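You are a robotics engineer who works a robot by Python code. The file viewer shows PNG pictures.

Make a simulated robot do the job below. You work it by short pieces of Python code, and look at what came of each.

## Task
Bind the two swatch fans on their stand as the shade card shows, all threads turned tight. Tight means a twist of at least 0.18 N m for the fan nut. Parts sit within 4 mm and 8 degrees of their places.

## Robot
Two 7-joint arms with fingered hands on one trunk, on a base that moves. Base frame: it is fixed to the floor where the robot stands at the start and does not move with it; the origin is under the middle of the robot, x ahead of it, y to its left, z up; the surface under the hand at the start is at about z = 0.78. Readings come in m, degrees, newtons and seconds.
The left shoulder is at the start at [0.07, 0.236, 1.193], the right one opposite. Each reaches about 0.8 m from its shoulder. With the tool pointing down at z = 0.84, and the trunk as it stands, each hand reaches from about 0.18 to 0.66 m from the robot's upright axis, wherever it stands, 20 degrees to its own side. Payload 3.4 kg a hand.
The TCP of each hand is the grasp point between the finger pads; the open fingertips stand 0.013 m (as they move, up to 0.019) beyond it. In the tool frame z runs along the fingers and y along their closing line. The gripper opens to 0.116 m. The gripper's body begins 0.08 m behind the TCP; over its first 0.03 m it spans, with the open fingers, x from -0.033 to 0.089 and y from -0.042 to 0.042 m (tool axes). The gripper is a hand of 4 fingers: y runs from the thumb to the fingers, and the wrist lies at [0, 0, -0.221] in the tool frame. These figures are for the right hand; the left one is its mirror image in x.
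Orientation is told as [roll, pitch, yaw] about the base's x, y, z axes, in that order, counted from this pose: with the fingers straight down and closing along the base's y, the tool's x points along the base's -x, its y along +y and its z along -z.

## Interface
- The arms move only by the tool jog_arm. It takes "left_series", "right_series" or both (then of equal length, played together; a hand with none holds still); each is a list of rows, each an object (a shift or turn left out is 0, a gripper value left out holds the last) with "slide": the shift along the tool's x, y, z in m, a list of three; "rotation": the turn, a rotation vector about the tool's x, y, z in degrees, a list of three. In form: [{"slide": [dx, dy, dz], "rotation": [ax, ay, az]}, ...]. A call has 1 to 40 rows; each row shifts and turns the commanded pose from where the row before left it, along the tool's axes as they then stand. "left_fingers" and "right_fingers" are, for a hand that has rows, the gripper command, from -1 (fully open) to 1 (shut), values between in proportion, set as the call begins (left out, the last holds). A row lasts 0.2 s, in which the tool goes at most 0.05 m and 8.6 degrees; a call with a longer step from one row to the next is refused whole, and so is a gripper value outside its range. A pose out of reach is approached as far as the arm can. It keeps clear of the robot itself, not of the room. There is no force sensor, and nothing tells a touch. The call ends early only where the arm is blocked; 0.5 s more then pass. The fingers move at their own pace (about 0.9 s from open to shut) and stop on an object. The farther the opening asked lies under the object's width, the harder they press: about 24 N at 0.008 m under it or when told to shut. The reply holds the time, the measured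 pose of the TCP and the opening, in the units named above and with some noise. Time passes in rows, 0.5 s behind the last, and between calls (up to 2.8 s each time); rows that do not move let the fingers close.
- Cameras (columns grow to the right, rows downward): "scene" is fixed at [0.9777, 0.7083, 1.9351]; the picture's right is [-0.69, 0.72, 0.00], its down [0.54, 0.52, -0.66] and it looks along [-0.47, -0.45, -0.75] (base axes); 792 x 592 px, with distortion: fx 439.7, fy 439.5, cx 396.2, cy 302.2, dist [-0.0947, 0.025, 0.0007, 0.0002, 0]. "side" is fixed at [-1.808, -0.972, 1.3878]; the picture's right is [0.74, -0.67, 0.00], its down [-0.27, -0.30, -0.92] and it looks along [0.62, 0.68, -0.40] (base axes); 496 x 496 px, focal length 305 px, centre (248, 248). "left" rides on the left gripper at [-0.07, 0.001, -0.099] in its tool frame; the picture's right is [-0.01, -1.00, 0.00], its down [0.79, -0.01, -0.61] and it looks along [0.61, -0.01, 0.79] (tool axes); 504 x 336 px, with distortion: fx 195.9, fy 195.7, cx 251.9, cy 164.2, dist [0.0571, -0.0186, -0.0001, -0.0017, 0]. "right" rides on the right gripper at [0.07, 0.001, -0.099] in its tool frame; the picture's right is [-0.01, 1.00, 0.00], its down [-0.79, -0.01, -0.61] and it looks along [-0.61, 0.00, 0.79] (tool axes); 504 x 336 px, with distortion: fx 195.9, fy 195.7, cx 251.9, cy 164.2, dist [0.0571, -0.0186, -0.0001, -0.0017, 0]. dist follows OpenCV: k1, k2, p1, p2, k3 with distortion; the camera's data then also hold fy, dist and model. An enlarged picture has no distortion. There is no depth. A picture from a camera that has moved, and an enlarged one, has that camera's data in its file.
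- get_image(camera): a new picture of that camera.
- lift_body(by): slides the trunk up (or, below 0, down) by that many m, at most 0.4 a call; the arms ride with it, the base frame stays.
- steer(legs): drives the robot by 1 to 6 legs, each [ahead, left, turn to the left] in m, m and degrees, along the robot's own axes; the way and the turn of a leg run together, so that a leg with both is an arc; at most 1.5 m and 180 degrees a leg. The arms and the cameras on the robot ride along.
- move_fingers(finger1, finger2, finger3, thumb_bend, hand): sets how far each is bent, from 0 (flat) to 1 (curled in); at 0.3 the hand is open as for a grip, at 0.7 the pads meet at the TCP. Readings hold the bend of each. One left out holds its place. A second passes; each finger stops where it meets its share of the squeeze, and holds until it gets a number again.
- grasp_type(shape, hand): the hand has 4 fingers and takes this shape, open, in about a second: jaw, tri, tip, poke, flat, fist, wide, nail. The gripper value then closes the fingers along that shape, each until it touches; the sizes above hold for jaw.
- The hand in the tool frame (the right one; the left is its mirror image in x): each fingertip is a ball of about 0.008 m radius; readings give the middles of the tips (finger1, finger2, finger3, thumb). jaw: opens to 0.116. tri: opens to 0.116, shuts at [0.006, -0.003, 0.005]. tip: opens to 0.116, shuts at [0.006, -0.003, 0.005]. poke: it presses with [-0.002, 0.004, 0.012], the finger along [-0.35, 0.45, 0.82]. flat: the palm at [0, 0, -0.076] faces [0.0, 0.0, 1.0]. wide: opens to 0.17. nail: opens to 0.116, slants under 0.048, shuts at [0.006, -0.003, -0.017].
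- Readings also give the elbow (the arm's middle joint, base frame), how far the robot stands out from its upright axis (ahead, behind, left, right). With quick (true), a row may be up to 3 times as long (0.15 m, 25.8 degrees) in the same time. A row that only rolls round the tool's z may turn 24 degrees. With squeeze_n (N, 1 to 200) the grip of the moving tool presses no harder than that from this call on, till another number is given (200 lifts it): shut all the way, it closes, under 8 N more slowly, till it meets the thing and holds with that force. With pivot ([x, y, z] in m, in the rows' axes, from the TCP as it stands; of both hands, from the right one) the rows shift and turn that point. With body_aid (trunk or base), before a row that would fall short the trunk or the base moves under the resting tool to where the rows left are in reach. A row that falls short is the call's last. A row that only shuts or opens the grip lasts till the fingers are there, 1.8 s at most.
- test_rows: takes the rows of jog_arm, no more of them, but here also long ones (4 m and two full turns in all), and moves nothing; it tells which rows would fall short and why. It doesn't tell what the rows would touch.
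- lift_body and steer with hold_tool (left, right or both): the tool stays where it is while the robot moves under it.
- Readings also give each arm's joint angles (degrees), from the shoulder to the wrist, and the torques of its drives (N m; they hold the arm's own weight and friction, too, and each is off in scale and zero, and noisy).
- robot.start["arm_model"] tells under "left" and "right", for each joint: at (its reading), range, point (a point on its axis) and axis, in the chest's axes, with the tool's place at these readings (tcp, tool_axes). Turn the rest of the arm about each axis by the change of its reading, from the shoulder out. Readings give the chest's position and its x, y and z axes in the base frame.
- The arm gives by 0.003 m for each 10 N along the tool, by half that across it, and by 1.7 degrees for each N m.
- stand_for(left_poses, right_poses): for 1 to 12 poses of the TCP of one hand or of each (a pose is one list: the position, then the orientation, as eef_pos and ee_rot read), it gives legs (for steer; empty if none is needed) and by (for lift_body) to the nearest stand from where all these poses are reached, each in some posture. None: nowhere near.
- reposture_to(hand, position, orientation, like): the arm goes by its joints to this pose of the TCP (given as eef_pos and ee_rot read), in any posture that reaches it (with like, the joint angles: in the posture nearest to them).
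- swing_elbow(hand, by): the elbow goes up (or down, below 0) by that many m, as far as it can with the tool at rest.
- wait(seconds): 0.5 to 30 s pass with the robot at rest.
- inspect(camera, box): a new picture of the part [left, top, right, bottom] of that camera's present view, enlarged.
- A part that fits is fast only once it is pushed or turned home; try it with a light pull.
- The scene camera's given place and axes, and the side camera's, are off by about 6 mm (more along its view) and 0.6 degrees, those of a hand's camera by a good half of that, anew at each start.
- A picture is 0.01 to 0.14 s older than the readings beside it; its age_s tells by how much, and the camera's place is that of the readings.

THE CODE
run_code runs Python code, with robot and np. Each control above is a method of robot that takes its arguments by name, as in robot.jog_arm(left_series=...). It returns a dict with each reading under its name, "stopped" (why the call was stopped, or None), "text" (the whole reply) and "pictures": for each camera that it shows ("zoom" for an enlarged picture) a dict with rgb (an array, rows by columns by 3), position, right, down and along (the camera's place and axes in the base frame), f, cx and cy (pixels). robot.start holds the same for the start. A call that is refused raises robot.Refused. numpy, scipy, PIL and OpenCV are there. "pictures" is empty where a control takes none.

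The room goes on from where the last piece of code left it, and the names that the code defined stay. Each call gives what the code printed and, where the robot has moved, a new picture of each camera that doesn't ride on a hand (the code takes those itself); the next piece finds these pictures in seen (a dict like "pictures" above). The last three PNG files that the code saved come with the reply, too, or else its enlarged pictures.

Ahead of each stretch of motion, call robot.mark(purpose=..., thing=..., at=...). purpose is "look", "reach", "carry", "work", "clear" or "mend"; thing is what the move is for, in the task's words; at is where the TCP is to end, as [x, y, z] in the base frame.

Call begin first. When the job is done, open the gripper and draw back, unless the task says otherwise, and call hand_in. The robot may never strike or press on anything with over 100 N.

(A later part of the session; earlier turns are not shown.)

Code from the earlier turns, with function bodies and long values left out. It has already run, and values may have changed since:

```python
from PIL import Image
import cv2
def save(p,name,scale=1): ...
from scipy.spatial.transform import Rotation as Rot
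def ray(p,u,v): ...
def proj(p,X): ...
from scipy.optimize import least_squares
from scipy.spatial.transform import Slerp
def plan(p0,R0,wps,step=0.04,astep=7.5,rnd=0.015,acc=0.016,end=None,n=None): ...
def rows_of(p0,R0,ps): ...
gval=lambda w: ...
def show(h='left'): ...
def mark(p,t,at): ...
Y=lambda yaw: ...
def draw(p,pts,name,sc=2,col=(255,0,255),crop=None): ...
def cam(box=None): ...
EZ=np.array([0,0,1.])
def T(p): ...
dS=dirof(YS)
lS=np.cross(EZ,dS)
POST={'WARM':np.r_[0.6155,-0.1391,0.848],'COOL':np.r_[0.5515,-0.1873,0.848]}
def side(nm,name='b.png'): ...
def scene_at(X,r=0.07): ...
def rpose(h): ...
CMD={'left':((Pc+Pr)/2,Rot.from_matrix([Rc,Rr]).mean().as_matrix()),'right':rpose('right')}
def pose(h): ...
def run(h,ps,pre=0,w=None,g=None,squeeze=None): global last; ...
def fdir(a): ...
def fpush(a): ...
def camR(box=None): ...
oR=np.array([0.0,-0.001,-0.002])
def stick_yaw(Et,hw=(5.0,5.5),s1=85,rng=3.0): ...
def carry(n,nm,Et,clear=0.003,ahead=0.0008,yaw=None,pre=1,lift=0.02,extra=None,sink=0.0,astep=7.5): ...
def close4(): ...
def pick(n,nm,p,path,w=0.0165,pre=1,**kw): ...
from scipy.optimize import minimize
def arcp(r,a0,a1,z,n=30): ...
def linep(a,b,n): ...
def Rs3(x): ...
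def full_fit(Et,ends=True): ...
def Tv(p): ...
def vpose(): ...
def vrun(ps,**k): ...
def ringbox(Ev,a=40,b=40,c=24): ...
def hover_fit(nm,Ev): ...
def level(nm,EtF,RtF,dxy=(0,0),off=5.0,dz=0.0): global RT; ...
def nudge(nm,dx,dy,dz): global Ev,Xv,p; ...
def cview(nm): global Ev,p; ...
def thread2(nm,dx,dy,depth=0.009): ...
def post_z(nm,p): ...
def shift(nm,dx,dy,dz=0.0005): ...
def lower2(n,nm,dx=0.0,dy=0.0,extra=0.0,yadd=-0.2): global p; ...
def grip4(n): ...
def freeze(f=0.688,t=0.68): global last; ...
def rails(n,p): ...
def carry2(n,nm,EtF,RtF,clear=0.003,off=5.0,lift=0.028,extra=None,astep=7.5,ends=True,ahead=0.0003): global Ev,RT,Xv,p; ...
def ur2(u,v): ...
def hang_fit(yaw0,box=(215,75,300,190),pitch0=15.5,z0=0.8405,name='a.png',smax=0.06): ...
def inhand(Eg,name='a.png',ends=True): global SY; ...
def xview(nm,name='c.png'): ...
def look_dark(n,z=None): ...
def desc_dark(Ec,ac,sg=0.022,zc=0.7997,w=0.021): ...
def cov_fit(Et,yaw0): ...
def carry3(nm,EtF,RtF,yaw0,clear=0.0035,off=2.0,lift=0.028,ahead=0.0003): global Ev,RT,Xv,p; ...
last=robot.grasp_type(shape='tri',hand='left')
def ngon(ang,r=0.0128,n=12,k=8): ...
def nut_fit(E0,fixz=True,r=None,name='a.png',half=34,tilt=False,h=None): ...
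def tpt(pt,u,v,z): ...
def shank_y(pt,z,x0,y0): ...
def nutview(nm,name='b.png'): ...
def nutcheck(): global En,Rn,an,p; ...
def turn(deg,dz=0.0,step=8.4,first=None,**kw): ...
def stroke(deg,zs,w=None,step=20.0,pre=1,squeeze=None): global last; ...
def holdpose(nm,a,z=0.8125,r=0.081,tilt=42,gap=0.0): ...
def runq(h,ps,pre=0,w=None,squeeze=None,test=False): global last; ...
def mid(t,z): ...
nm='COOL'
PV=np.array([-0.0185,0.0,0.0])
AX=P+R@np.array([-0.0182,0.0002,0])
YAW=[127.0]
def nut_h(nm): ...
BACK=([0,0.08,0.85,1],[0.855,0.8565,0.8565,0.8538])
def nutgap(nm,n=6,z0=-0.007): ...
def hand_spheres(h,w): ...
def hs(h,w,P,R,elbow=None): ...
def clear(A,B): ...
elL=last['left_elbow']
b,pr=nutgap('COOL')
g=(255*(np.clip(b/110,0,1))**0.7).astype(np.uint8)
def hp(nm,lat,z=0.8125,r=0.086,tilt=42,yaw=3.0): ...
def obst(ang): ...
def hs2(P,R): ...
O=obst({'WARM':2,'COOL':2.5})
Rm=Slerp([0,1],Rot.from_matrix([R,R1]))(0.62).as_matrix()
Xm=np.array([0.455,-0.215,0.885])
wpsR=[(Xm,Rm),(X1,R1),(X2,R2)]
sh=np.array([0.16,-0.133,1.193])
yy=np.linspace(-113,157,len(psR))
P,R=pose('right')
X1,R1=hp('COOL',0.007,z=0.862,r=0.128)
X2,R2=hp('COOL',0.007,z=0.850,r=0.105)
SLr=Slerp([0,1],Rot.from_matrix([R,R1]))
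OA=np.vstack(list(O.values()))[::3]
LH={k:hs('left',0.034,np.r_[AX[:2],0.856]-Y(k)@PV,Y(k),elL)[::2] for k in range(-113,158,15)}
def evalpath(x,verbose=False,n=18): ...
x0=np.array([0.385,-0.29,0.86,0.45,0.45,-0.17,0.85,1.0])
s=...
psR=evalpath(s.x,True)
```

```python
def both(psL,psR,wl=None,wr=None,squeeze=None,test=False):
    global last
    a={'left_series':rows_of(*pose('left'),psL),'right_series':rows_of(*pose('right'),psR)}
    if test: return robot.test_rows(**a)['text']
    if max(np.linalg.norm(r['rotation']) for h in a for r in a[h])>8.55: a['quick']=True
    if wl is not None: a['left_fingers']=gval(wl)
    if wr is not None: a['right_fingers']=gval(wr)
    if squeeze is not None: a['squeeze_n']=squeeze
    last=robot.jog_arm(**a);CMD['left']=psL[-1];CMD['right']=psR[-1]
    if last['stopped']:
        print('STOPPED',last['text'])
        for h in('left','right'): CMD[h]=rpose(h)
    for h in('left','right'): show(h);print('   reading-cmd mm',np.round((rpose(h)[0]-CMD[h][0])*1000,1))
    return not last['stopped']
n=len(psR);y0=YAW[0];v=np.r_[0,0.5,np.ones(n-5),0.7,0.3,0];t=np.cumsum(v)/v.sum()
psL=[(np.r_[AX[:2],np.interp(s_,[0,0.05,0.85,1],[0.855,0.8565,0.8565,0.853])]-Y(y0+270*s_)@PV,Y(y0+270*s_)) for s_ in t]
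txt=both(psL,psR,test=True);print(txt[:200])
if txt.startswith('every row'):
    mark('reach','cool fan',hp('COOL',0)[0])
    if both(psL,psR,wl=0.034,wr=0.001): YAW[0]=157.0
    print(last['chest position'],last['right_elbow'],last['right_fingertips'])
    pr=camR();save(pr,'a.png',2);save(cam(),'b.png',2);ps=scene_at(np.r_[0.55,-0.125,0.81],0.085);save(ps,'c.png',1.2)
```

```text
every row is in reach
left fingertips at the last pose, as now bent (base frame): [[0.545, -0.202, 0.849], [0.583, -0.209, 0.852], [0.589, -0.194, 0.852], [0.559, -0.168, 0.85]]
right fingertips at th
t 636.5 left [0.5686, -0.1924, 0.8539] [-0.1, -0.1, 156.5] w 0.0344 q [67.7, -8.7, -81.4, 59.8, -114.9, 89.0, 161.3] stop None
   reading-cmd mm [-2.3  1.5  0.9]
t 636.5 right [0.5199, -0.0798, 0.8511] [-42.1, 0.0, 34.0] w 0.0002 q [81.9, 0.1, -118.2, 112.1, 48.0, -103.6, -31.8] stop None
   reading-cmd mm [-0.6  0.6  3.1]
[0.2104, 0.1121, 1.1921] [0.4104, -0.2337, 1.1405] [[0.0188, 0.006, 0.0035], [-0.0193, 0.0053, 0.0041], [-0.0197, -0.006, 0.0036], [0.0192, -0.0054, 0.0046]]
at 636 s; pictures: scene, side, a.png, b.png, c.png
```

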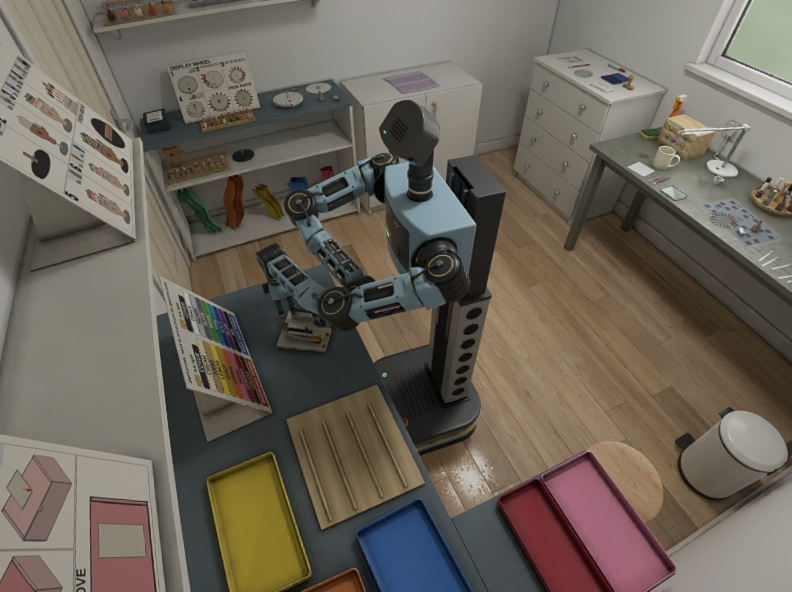

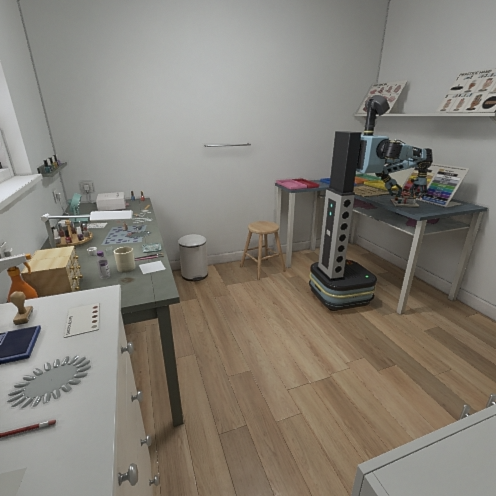

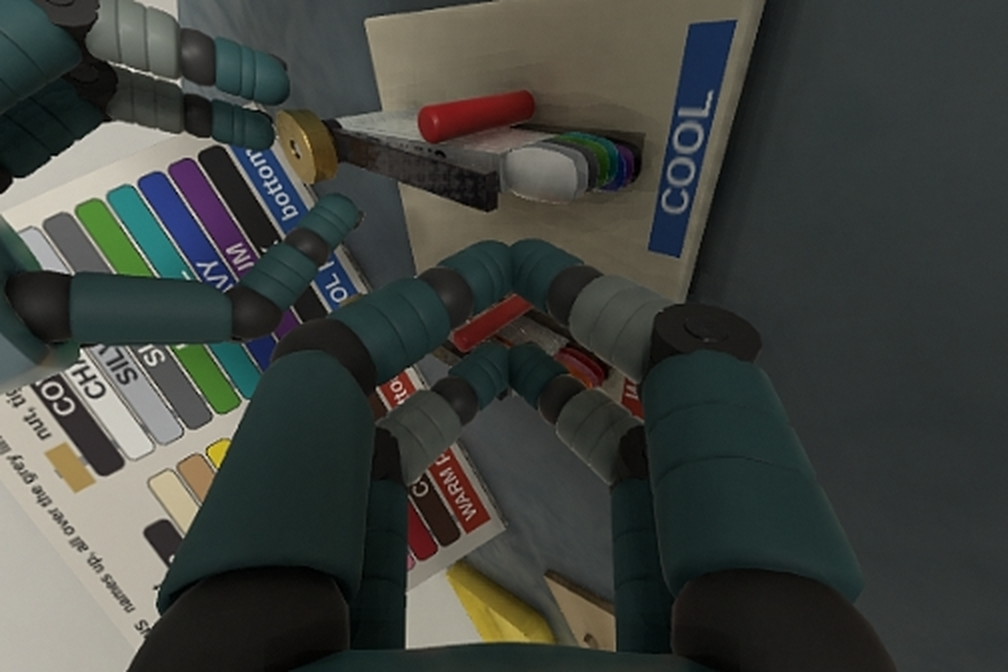

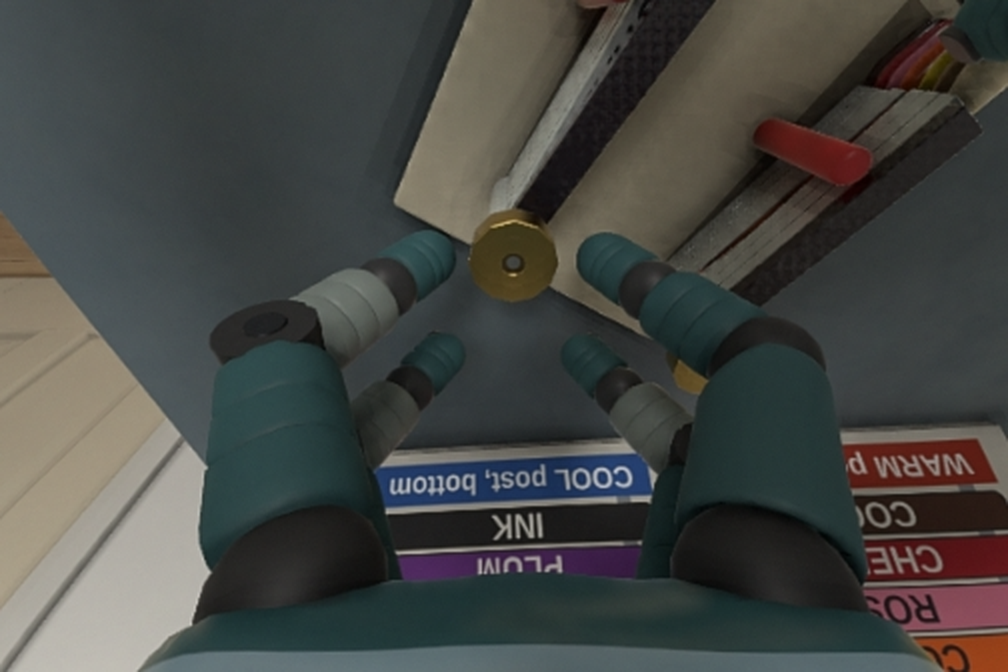

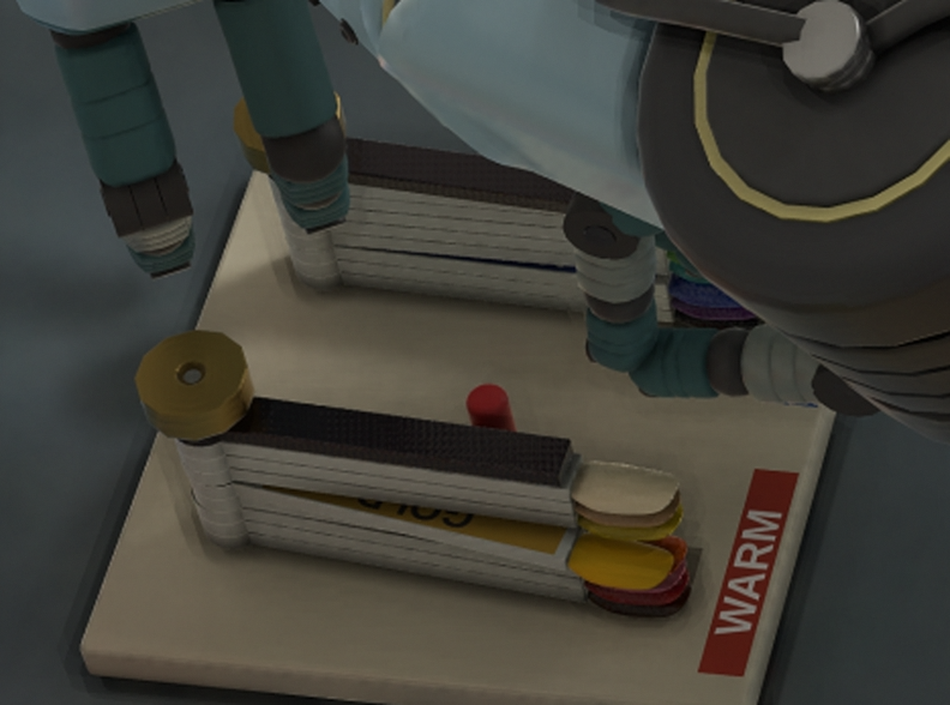

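```python
Pr,Rr=rpose('right');pr=camR([130,20,400,200])
def onplane(p,u,v,X0,n):
    o,d=ray(p,u,v);return o+d*((X0-o)@n)/(d@n)
Pc,Rc=pose('right')
print('cam in cmd tool',Rc.T@(pr['position']-Pc))
pts=[POST['COOL']+[0,0,0.002]]+[np.r_[(POST[n_]+0.066*dS+0.0108*lS)[:2],z] for n_ in('COOL','WARM') for z in(0.792,0.831,0.836)]
f=fdir(3);l=fpush(3)
pts+=[np.r_[(POST['COOL']+s_*f+k*0.0055*l)[:2],0.837] for s_ in(0.02,0.04,0.06,0.0897) for k in(-1,1)]
pts+=[Pr+Rr@np.array(t_) for t_ in last['right_fingertips']]
draw(pr,proj(pr,np.array(pts)),'a.png')
pf=camR()
for nme,(u,v) in dict(tipL=(490,265),dipL=(452,292),pipL=(318,365),tipR=(538,265),dipR=(568,290),pipR=(705,352)).items():
    X=onplane(pf,u/2,v/2,Pr+Rr@[0.019,0,0],Rr[:,0]);print(nme,np.round(Rr.T@(X-Pr)*1000,1))
```

```text
cam in cmd tool [ 0.0721 -0.0004 -0.0933]
tipL [19.  -3.4  8.2]
dipL [ 19.  -12.6  -5.9]
pipL [ 19.  -36.2 -32.7]
tipR [19.  10.1  7.9]
dipR [19.  16.8 -5.5]
pipR [ 19.   41.2 -29.7]
at 636 s; pictures: a.png
```

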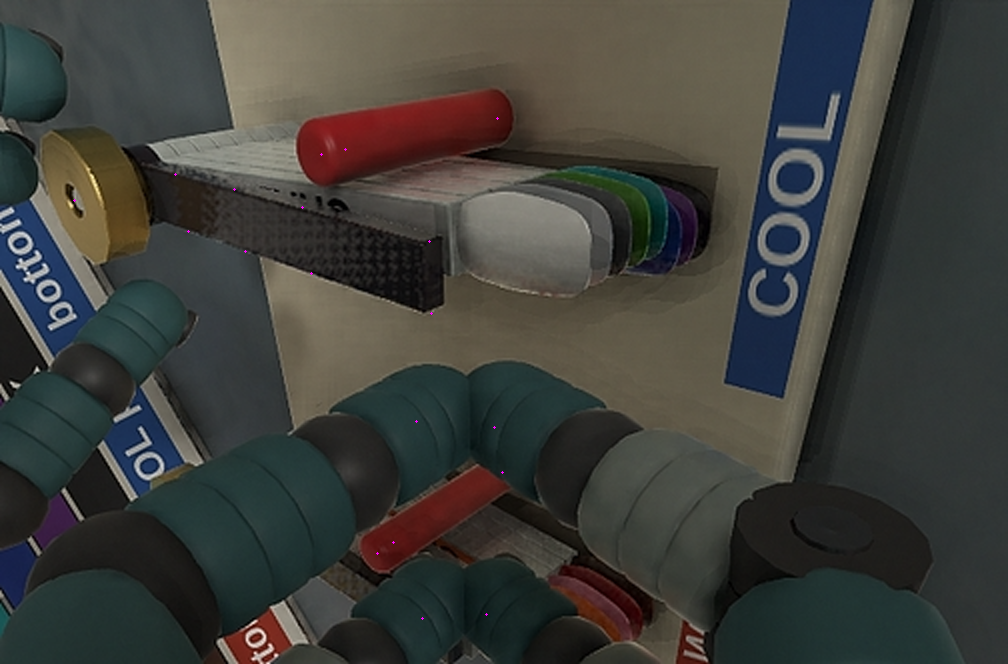

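```python
Rt=Rc
def cusp(p,u,v):
    o,d=ray(p,u/2,v/2);o=Rt.T@(o-Pc);d=Rt.T@d;d/=np.linalg.norm(d);return o,d
obs=[(cusp(pr,470,374),0.019,1),(cusp(pr,470,464),0.019,-1),(cusp(pr,465,563),-0.019,1),(cusp(pr,466,634),-0.019,-1)]
def res(x):
    r=[]
    for (o,d),xx,sg in obs:
        C=np.array([xx+x[0],x[1],0.004+x[2]]);e=(C-o)-((C-o)@d)*d;up=np.cross(d,[0,1,0]);up*=np.sign(up[0])/np.linalg.norm(up)
        r+=[(e@up+sg*x[3])*1000,e[1]*1000]
    return r
s=least_squares(res,[0,0,0,0.005]);print(s.x*1000,np.round(s.fun,2));offR=Rt@s.x[:3];print('real-cmd',offR*1000,'s,lat',offR@dS*1000,offR@lS*1000)
TRUE=Pc+offR
def fing(P,R):
    K=[]
    for x in(0.019,-0.019):
        for sg in(1,-1):
            K+=[P+R@np.array([x,sg*y,z]) for y,z in((0.0057,0.004),(0.0147,-0.009),(0.0387,-0.034))]
    return np.array(K)
ps=scene_at(TRUE,0.05);draw(ps,proj(ps,np.vstack([fing(TRUE,Rt),np.array(pts[:7])])),'b.png')
pr=camR([130,90,400,270]);draw(pr,proj(pr,fing(TRUE,Rt)),'a.png')
```

```text
[-3.1736  0.7901  4.4378  6.7838] [-0.14 -0.42  0.18 -0.35  0.14  0.43 -0.18  0.35]
real-cmd [ 3.9632 -0.2004 -3.8266] s,lat -2.545149712341198 -3.0445783792379872
at 636 s; pictures: b.png, a.png
```

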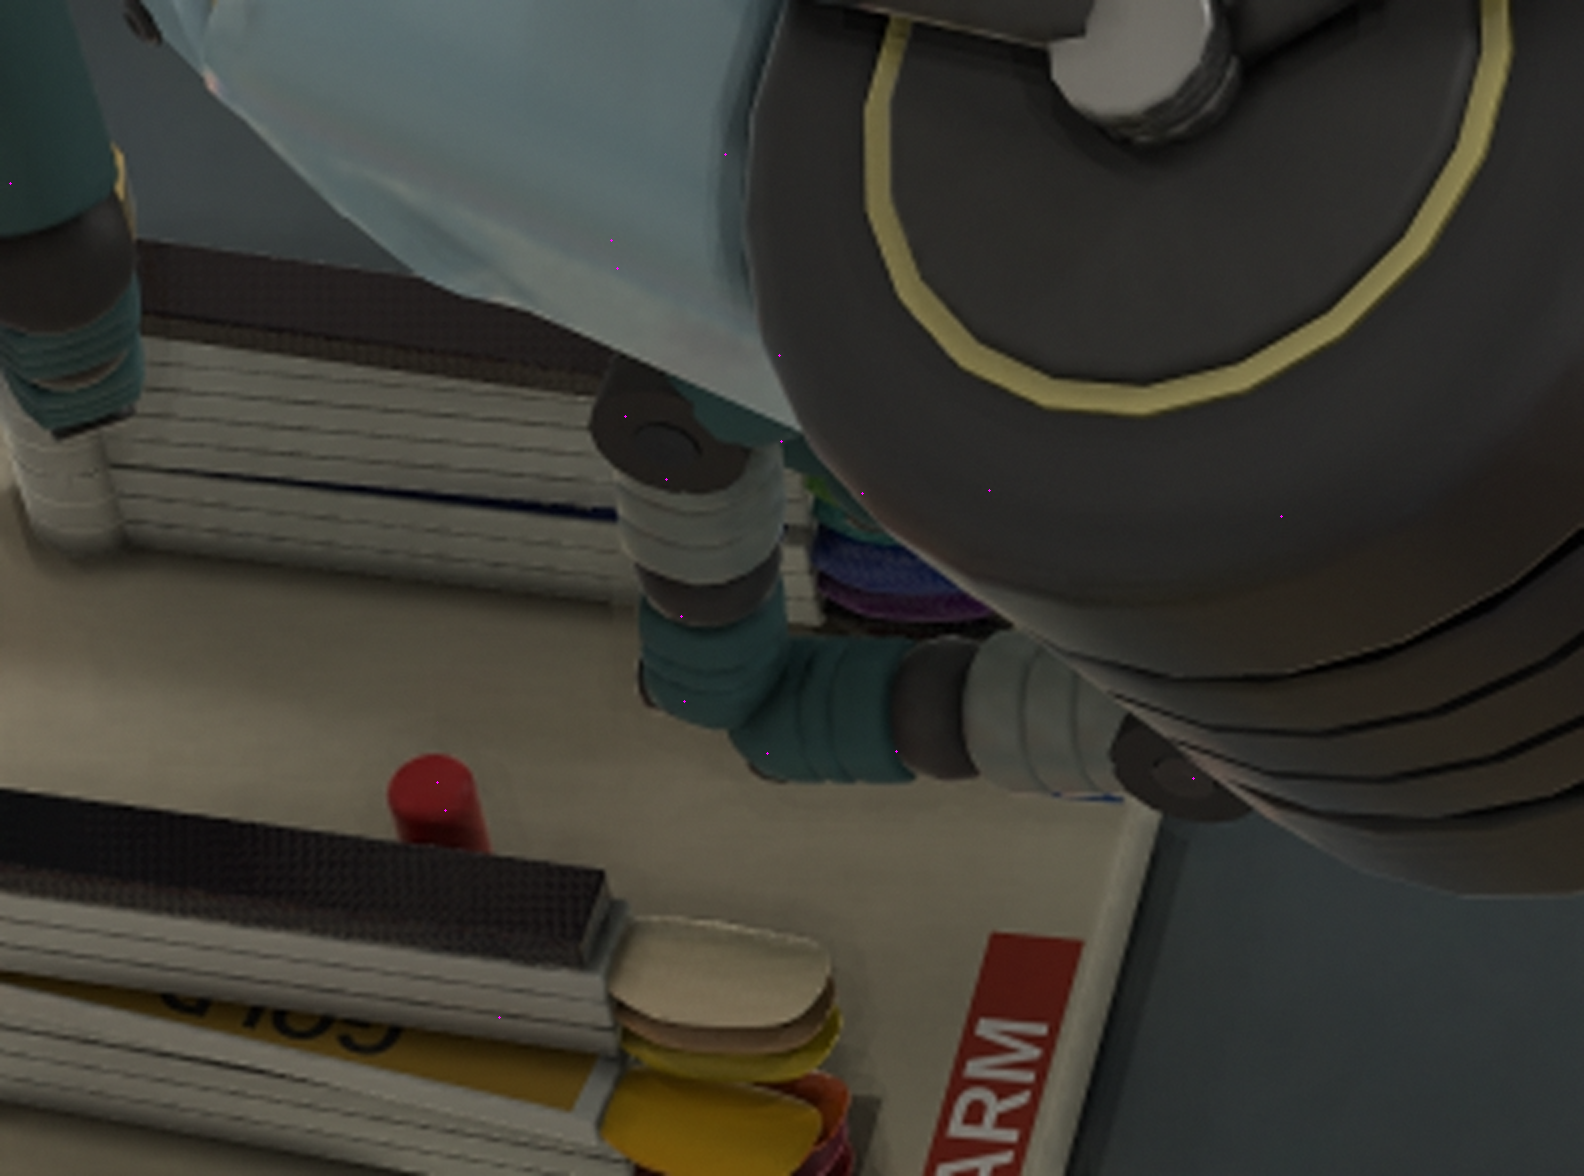

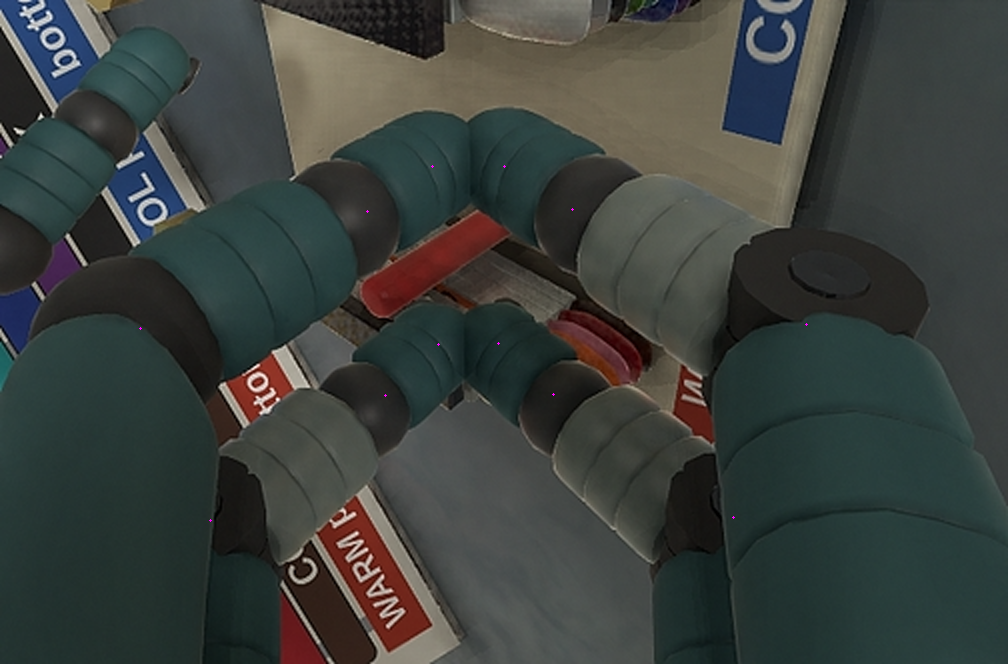

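```python
oR_old=oR.copy();oR=0.001*lS+np.array([0,0,0.0008])
Xa,Ra=hp('COOL',0.0072,z=0.832,r=0.093);Xb,_=hp('COOL',0.0072,z=0.8108,r=0.090);Xc,_=hp('COOL',0.0005,z=0.8103,r=0.086)
P,R=pose('right');ps1=plan(P,R,[(Xa,Ra),(Xb,Ra)],step=0.012,acc=0.007,end=0.003,rnd=0.002)
ps2=plan(Xb,Ra,[(Xc,Ra)],step=0.002,acc=0.002)
txt=runq('right',ps1+ps2,test=True);print(txt[:100],len(ps1),len(ps2));t0=last['right_joint torques']
if txt.startswith('every row'):
    mark('work','cool fan',Xc);runq('right',ps1+ps2)
    print(t0,last['right_joint torques'],last['right_fingertips'],last['chest position'],last['left_eef_pos'])
    pr=camR([130,20,400,200]);save(pr,'a.png',2);save(cam([230,0,504,183]),'b.png',2);ps=scene_at(np.r_[0.54,-0.11,0.81],0.06);save(ps,'c.png',1.2)
```

```text
every row is in reach
right fingertips at the last pose, as now bent (base frame): [[0.509, -0.107,  6 5
t 638.9 right [0.5261, -0.0982, 0.8134] [-42.1, 0.0, 34.0] w 0.0002 q [79.2, 1.3, -122.8, 108.0, 43.6, -98.5, -32.2] stop None
   reading-cmd mm [0.2 0.9 2.3] rows 11
[11.38, -1.07, 5.86, 1.55, -0.19, -0.59, 0.02] [11.81, -0.89, 5.0, 2.06, -0.24, -0.7, 0.0] [[0.0194, 0.0044, 0.004], [-0.0183, 0.0036, 0.0045], [-0.0193, -0.0044, 0.0042], [0.0194, -0.0025, 0.0031]] [0.2104, 0.112, 1.1921] [0.5685, -0.1925, 0.854]
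at 639 s; pictures: scene, side, a.png, b.png, c.png
```

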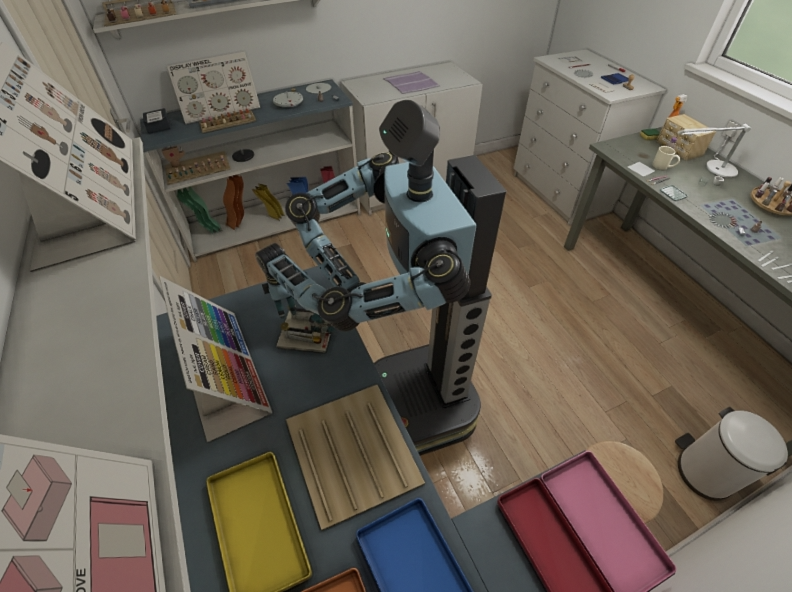

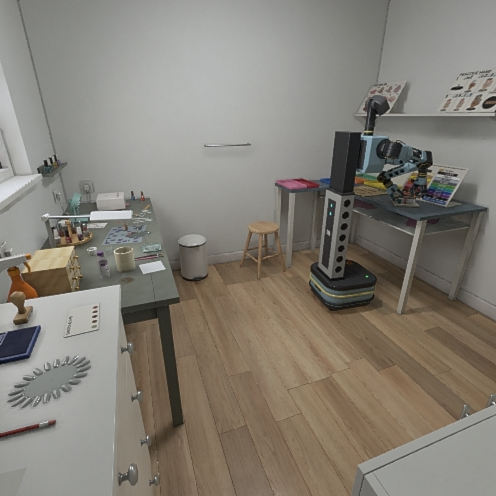

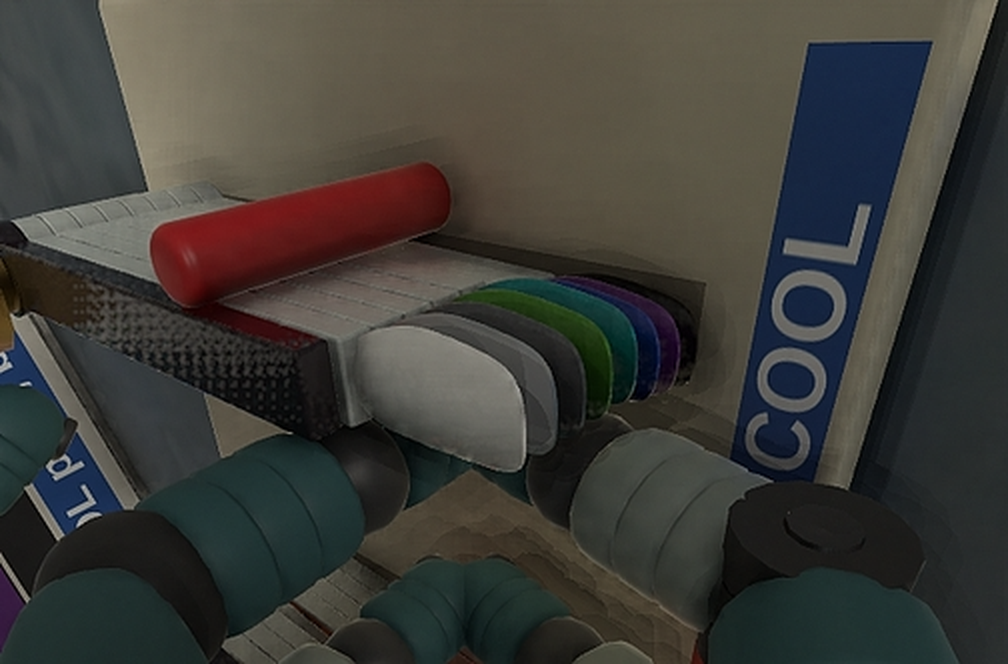

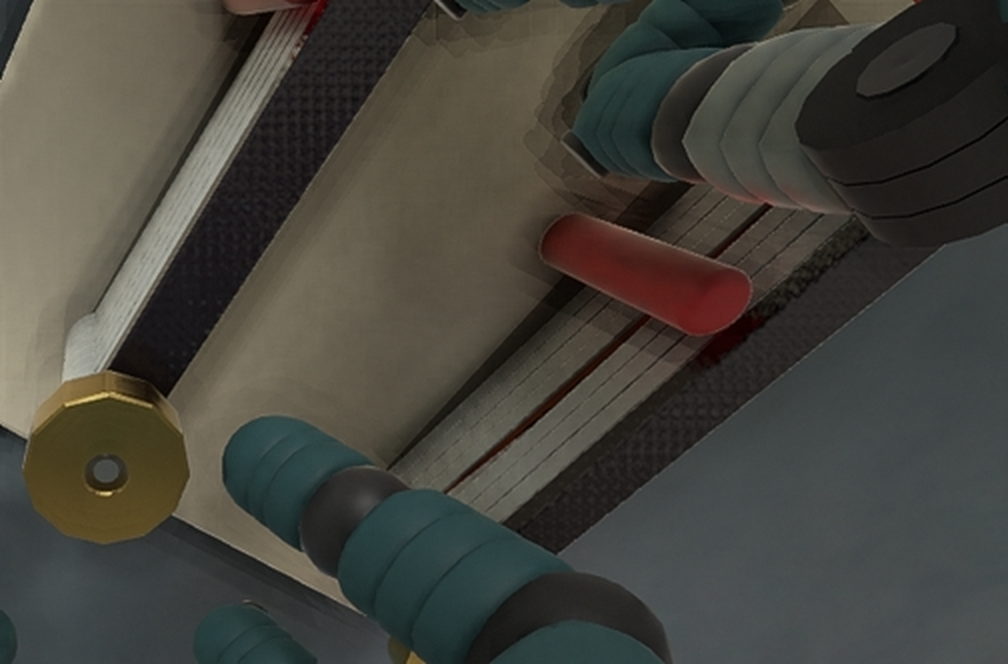

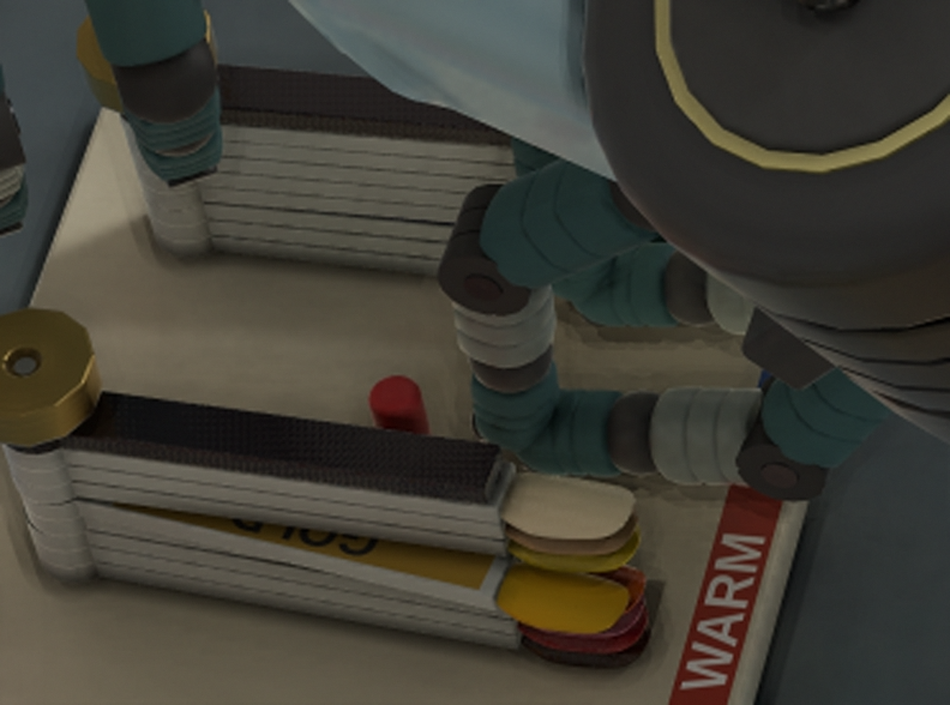

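```python
Xd,Rd=hp('COOL',-0.0011,z=0.8100,r=0.086);P,R=pose('right')
run('right',[(P+(Xd-P)*0.6,Rd),(Xd,Rd)]);print(last['right_joint torques'],last['right_fingertips'])
def ends(nm,name='a.png'):
    X=np.r_[(POST[nm]+0.075*dS+0.006*lS)[:2],0.815];pf=camR();q=proj(pf,X)[0];pr=camR([q[0]-66,q[1]-44,q[0]+66,q[1]+44])
    K=[np.r_[(POST[nm]+s_*dS+l_*lS)[:2],z] for z in np.arange(0.797,0.838,0.005) for s_,l_ in((0.0897,0.0058),)]
    K+=[np.r_[(POST[nm]+0.066*dS+0.0108*lS)[:2],z] for z in(0.792,0.836)]
    im=cv2.resize((255*(np.clip(pr['rgb']/170.,0,1))**0.8).astype(np.uint8),None,fx=2.5,fy=2.5,interpolation=cv2.INTER_CUBIC)
    for u in proj(pr,np.array(K)): cv2.circle(im,(int((u[0]+.5)*2.5),int((u[1]+.5)*2.5)),2,(255,0,255),-1)
    a,b=proj(pr,np.array([K[0],K[0]+0.001*lS]));print('px per mm',np.linalg.norm(a-b)*2.5)
    Image.fromarray(im).save(name);return pr
ends('COOL');save(cam([230,0,400,113]),'b.png',2);ps=scene_at(np.r_[0.54,-0.135,0.81],0.04);save(ps,'c.png',1.2)
```

```text
t 639.6 right [0.5258, -0.0965, 0.8116] [-42.0, -0.1, 33.9] w 0.0002 q [79.2, 1.3, -122.9, 108.0, 43.6, -98.5, -32.1] stop None
   reading-cmd mm [1.1 3.5 0.8] rows 2
[11.19, -0.25, 4.18, 1.42, -0.15, -1.0, 0.05] [[0.0187, 0.0062, 0.005], [-0.0187, 0.0052, 0.0037], [-0.0193, -0.0044, 0.0042], [0.0189, -0.0015, 0.0028]]
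px per mm 19.565498767960833
at 640 s; pictures: scene, side, a.png, b.png, c.png
```

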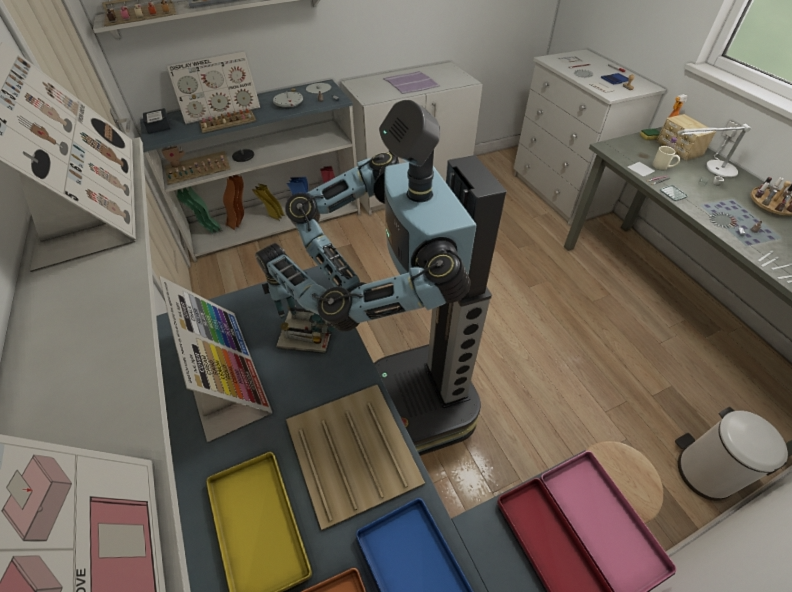

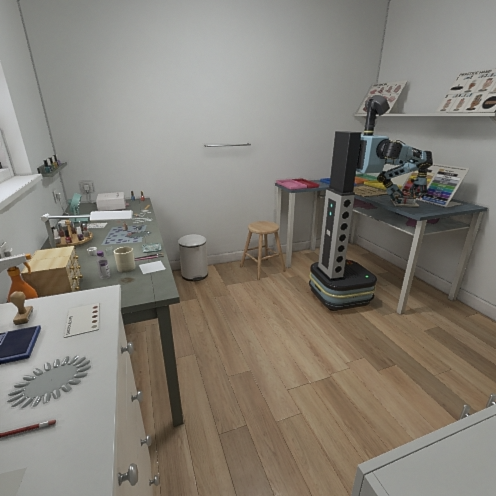

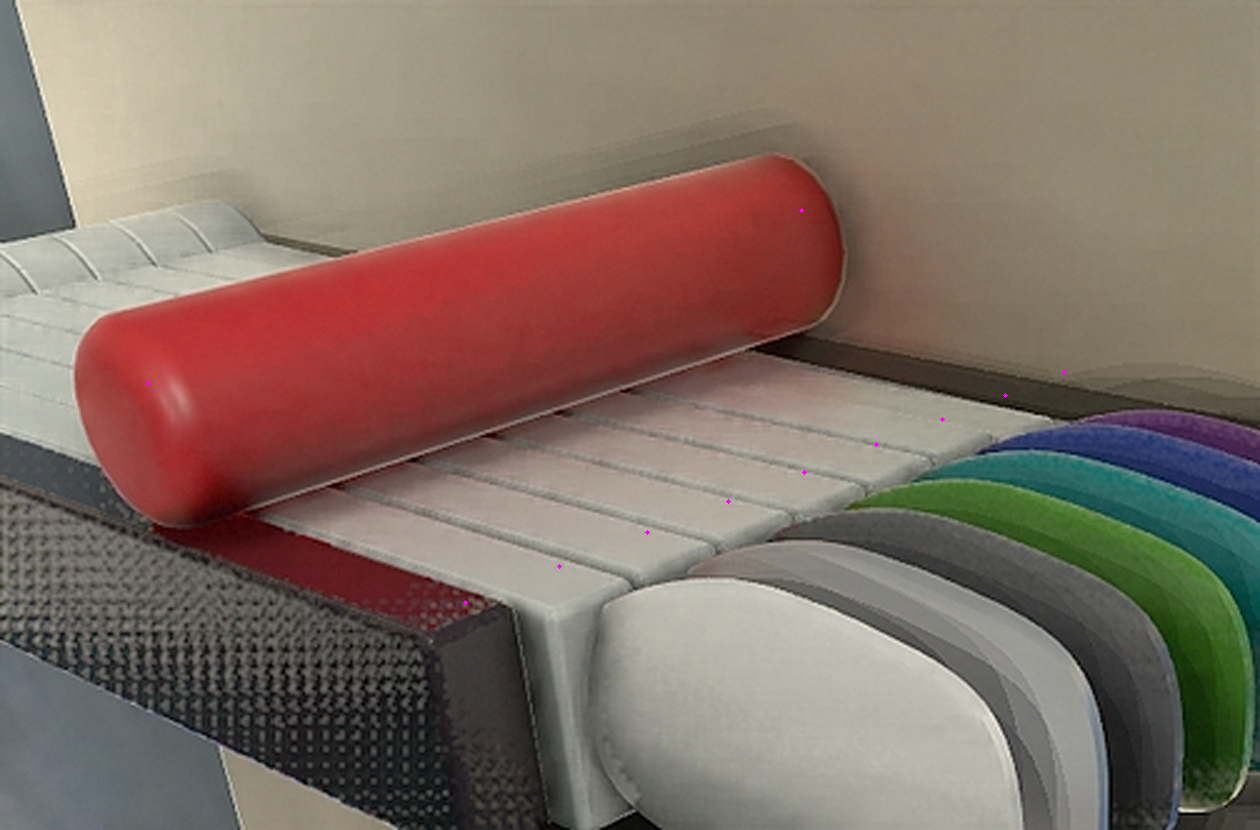

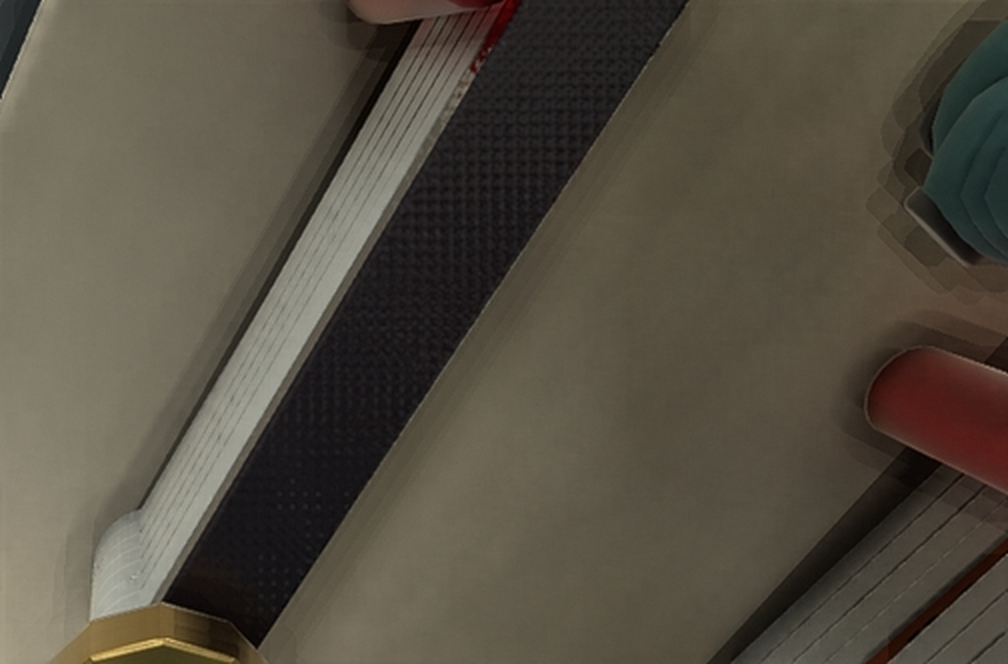

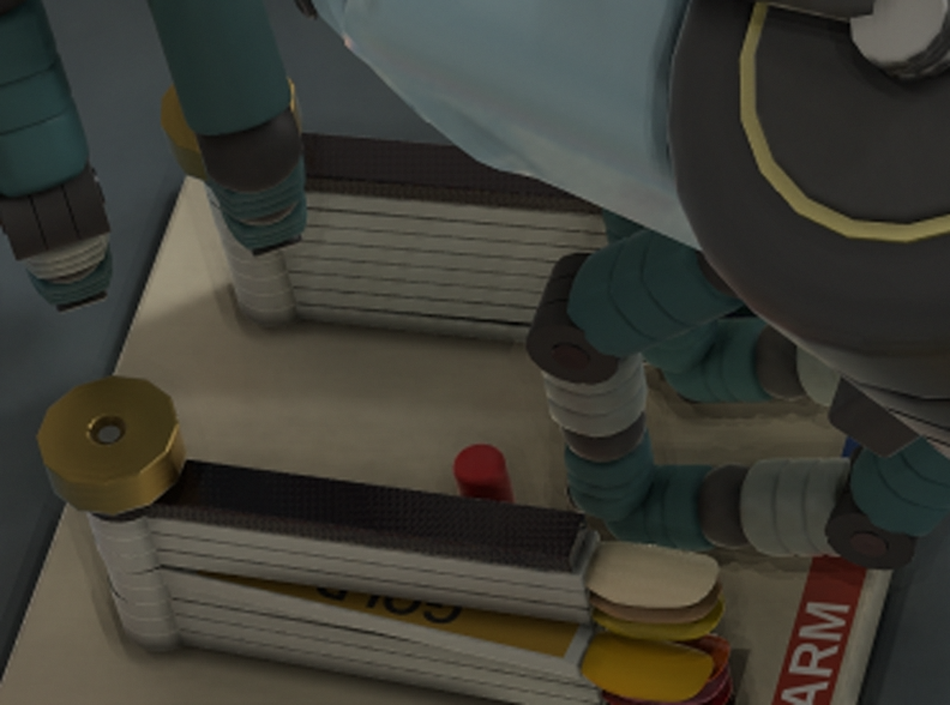

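```python
def stroke_ps(deg,zs,step=14,pre=1):
    y0=YAW[0];k=max(2,int(np.ceil(abs(deg)/step))+1);v=np.ones(k);v[0]=v[-1]=0.5;t=np.cumsum(v)/v.sum()
    return [pose('left')]*pre+[(np.r_[AX[:2],np.interp(s,*zs)]-Y(y0+deg*s)@PV,Y(y0+deg*s)) for s in t]
En,an0,Rn=nut_fit(np.array([-0.019,0,0.0035]),fixz=False,r=0.013,half=32,name='c.png')
psL=stroke_ps(-137,([0,0.15,0.45,0.65,1],[0.853,0.8525,0.8525,0.8536,0.8538]),step=14,pre=2)
Xd,Rd=hp('COOL',-0.0011,z=0.8088,r=0.086);psR=[(Xd,Rd)]*len(psL)
txt=both(psL,psR,test=True);print(txt[:100])
if txt.startswith('every row'):
    mark('work','fan nut',np.r_[AX[:2],0.853])
    if both(psL,psR,wl=0.018,squeeze=14): YAW[0]-=137
    print(last['left_joint torques'],last['right_joint torques'],last['left_fingertips'],last['right_fingertips'])
    En,an,Rn=nut_fit(np.array([-0.019,0,0.004]),fixz=False,r=0.013,half=32,name='c.png');ends('COOL');save(camR(),'b.png',2)
```

```text
nut top in tool [-18.62   0.85   3.15] corner at 0.7 r 0.013 tilt  [np.float64(-0.827), np.float64(-0.827), np.float64(-0.827), np.float64(-0.827)]
every row is in reach
left fingertips at the last pose, as now bent (base frame): [[0.544, -0.162, 0
t 643.0 left [0.5331, -0.1928, 0.861] [-0.1, -0.5, 19.4] w 0.0191 q [74.5, -9.3, -91.8, 64.8, -104.6, 84.5, 32.2] stop None
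   reading-cmd mm [-3.4  0.2  7.2]
t 643.0 right [0.5242, -0.0961, 0.8143] [-42.2, -0.2, 33.9] w 0.0002 q [79.3, 1.4, -122.8, 108.1, 43.5, -98.6, -32.1] stop None
   reading-cmd mm [-0.5  3.9  4.7]
[5.32, -0.77, 0.12, -0.27, 0.54, 0.33, 0.07] [7.51, -0.48, 1.93, 2.01, 0.94, 0.31, 0.01] [[-0.019, 0.0131, 0.0023], [0.0188, 0.0096, 0.0026], [0.0196, -0.0095, 0.0021], [-0.019, -0.014, 0.0033]] [[0.0185, 0.0104, 0.0071], [-0.0189, 0.0112, 0.0064], [-0.0189, -0.0029, 0.0026], [0.0178, -0.0026, 0.0033]]
nut top in tool [-18.41   1.     9.96] corner at 10.3 r 0.013 tilt  [np.float64(-0.627), np.float64(-0.569), np.float64(-0.569), np.float64(-0.456)]
px per mm 19.117269431645713
at 643 s; pictures: scene, side, c.png, a.png, b.png
```

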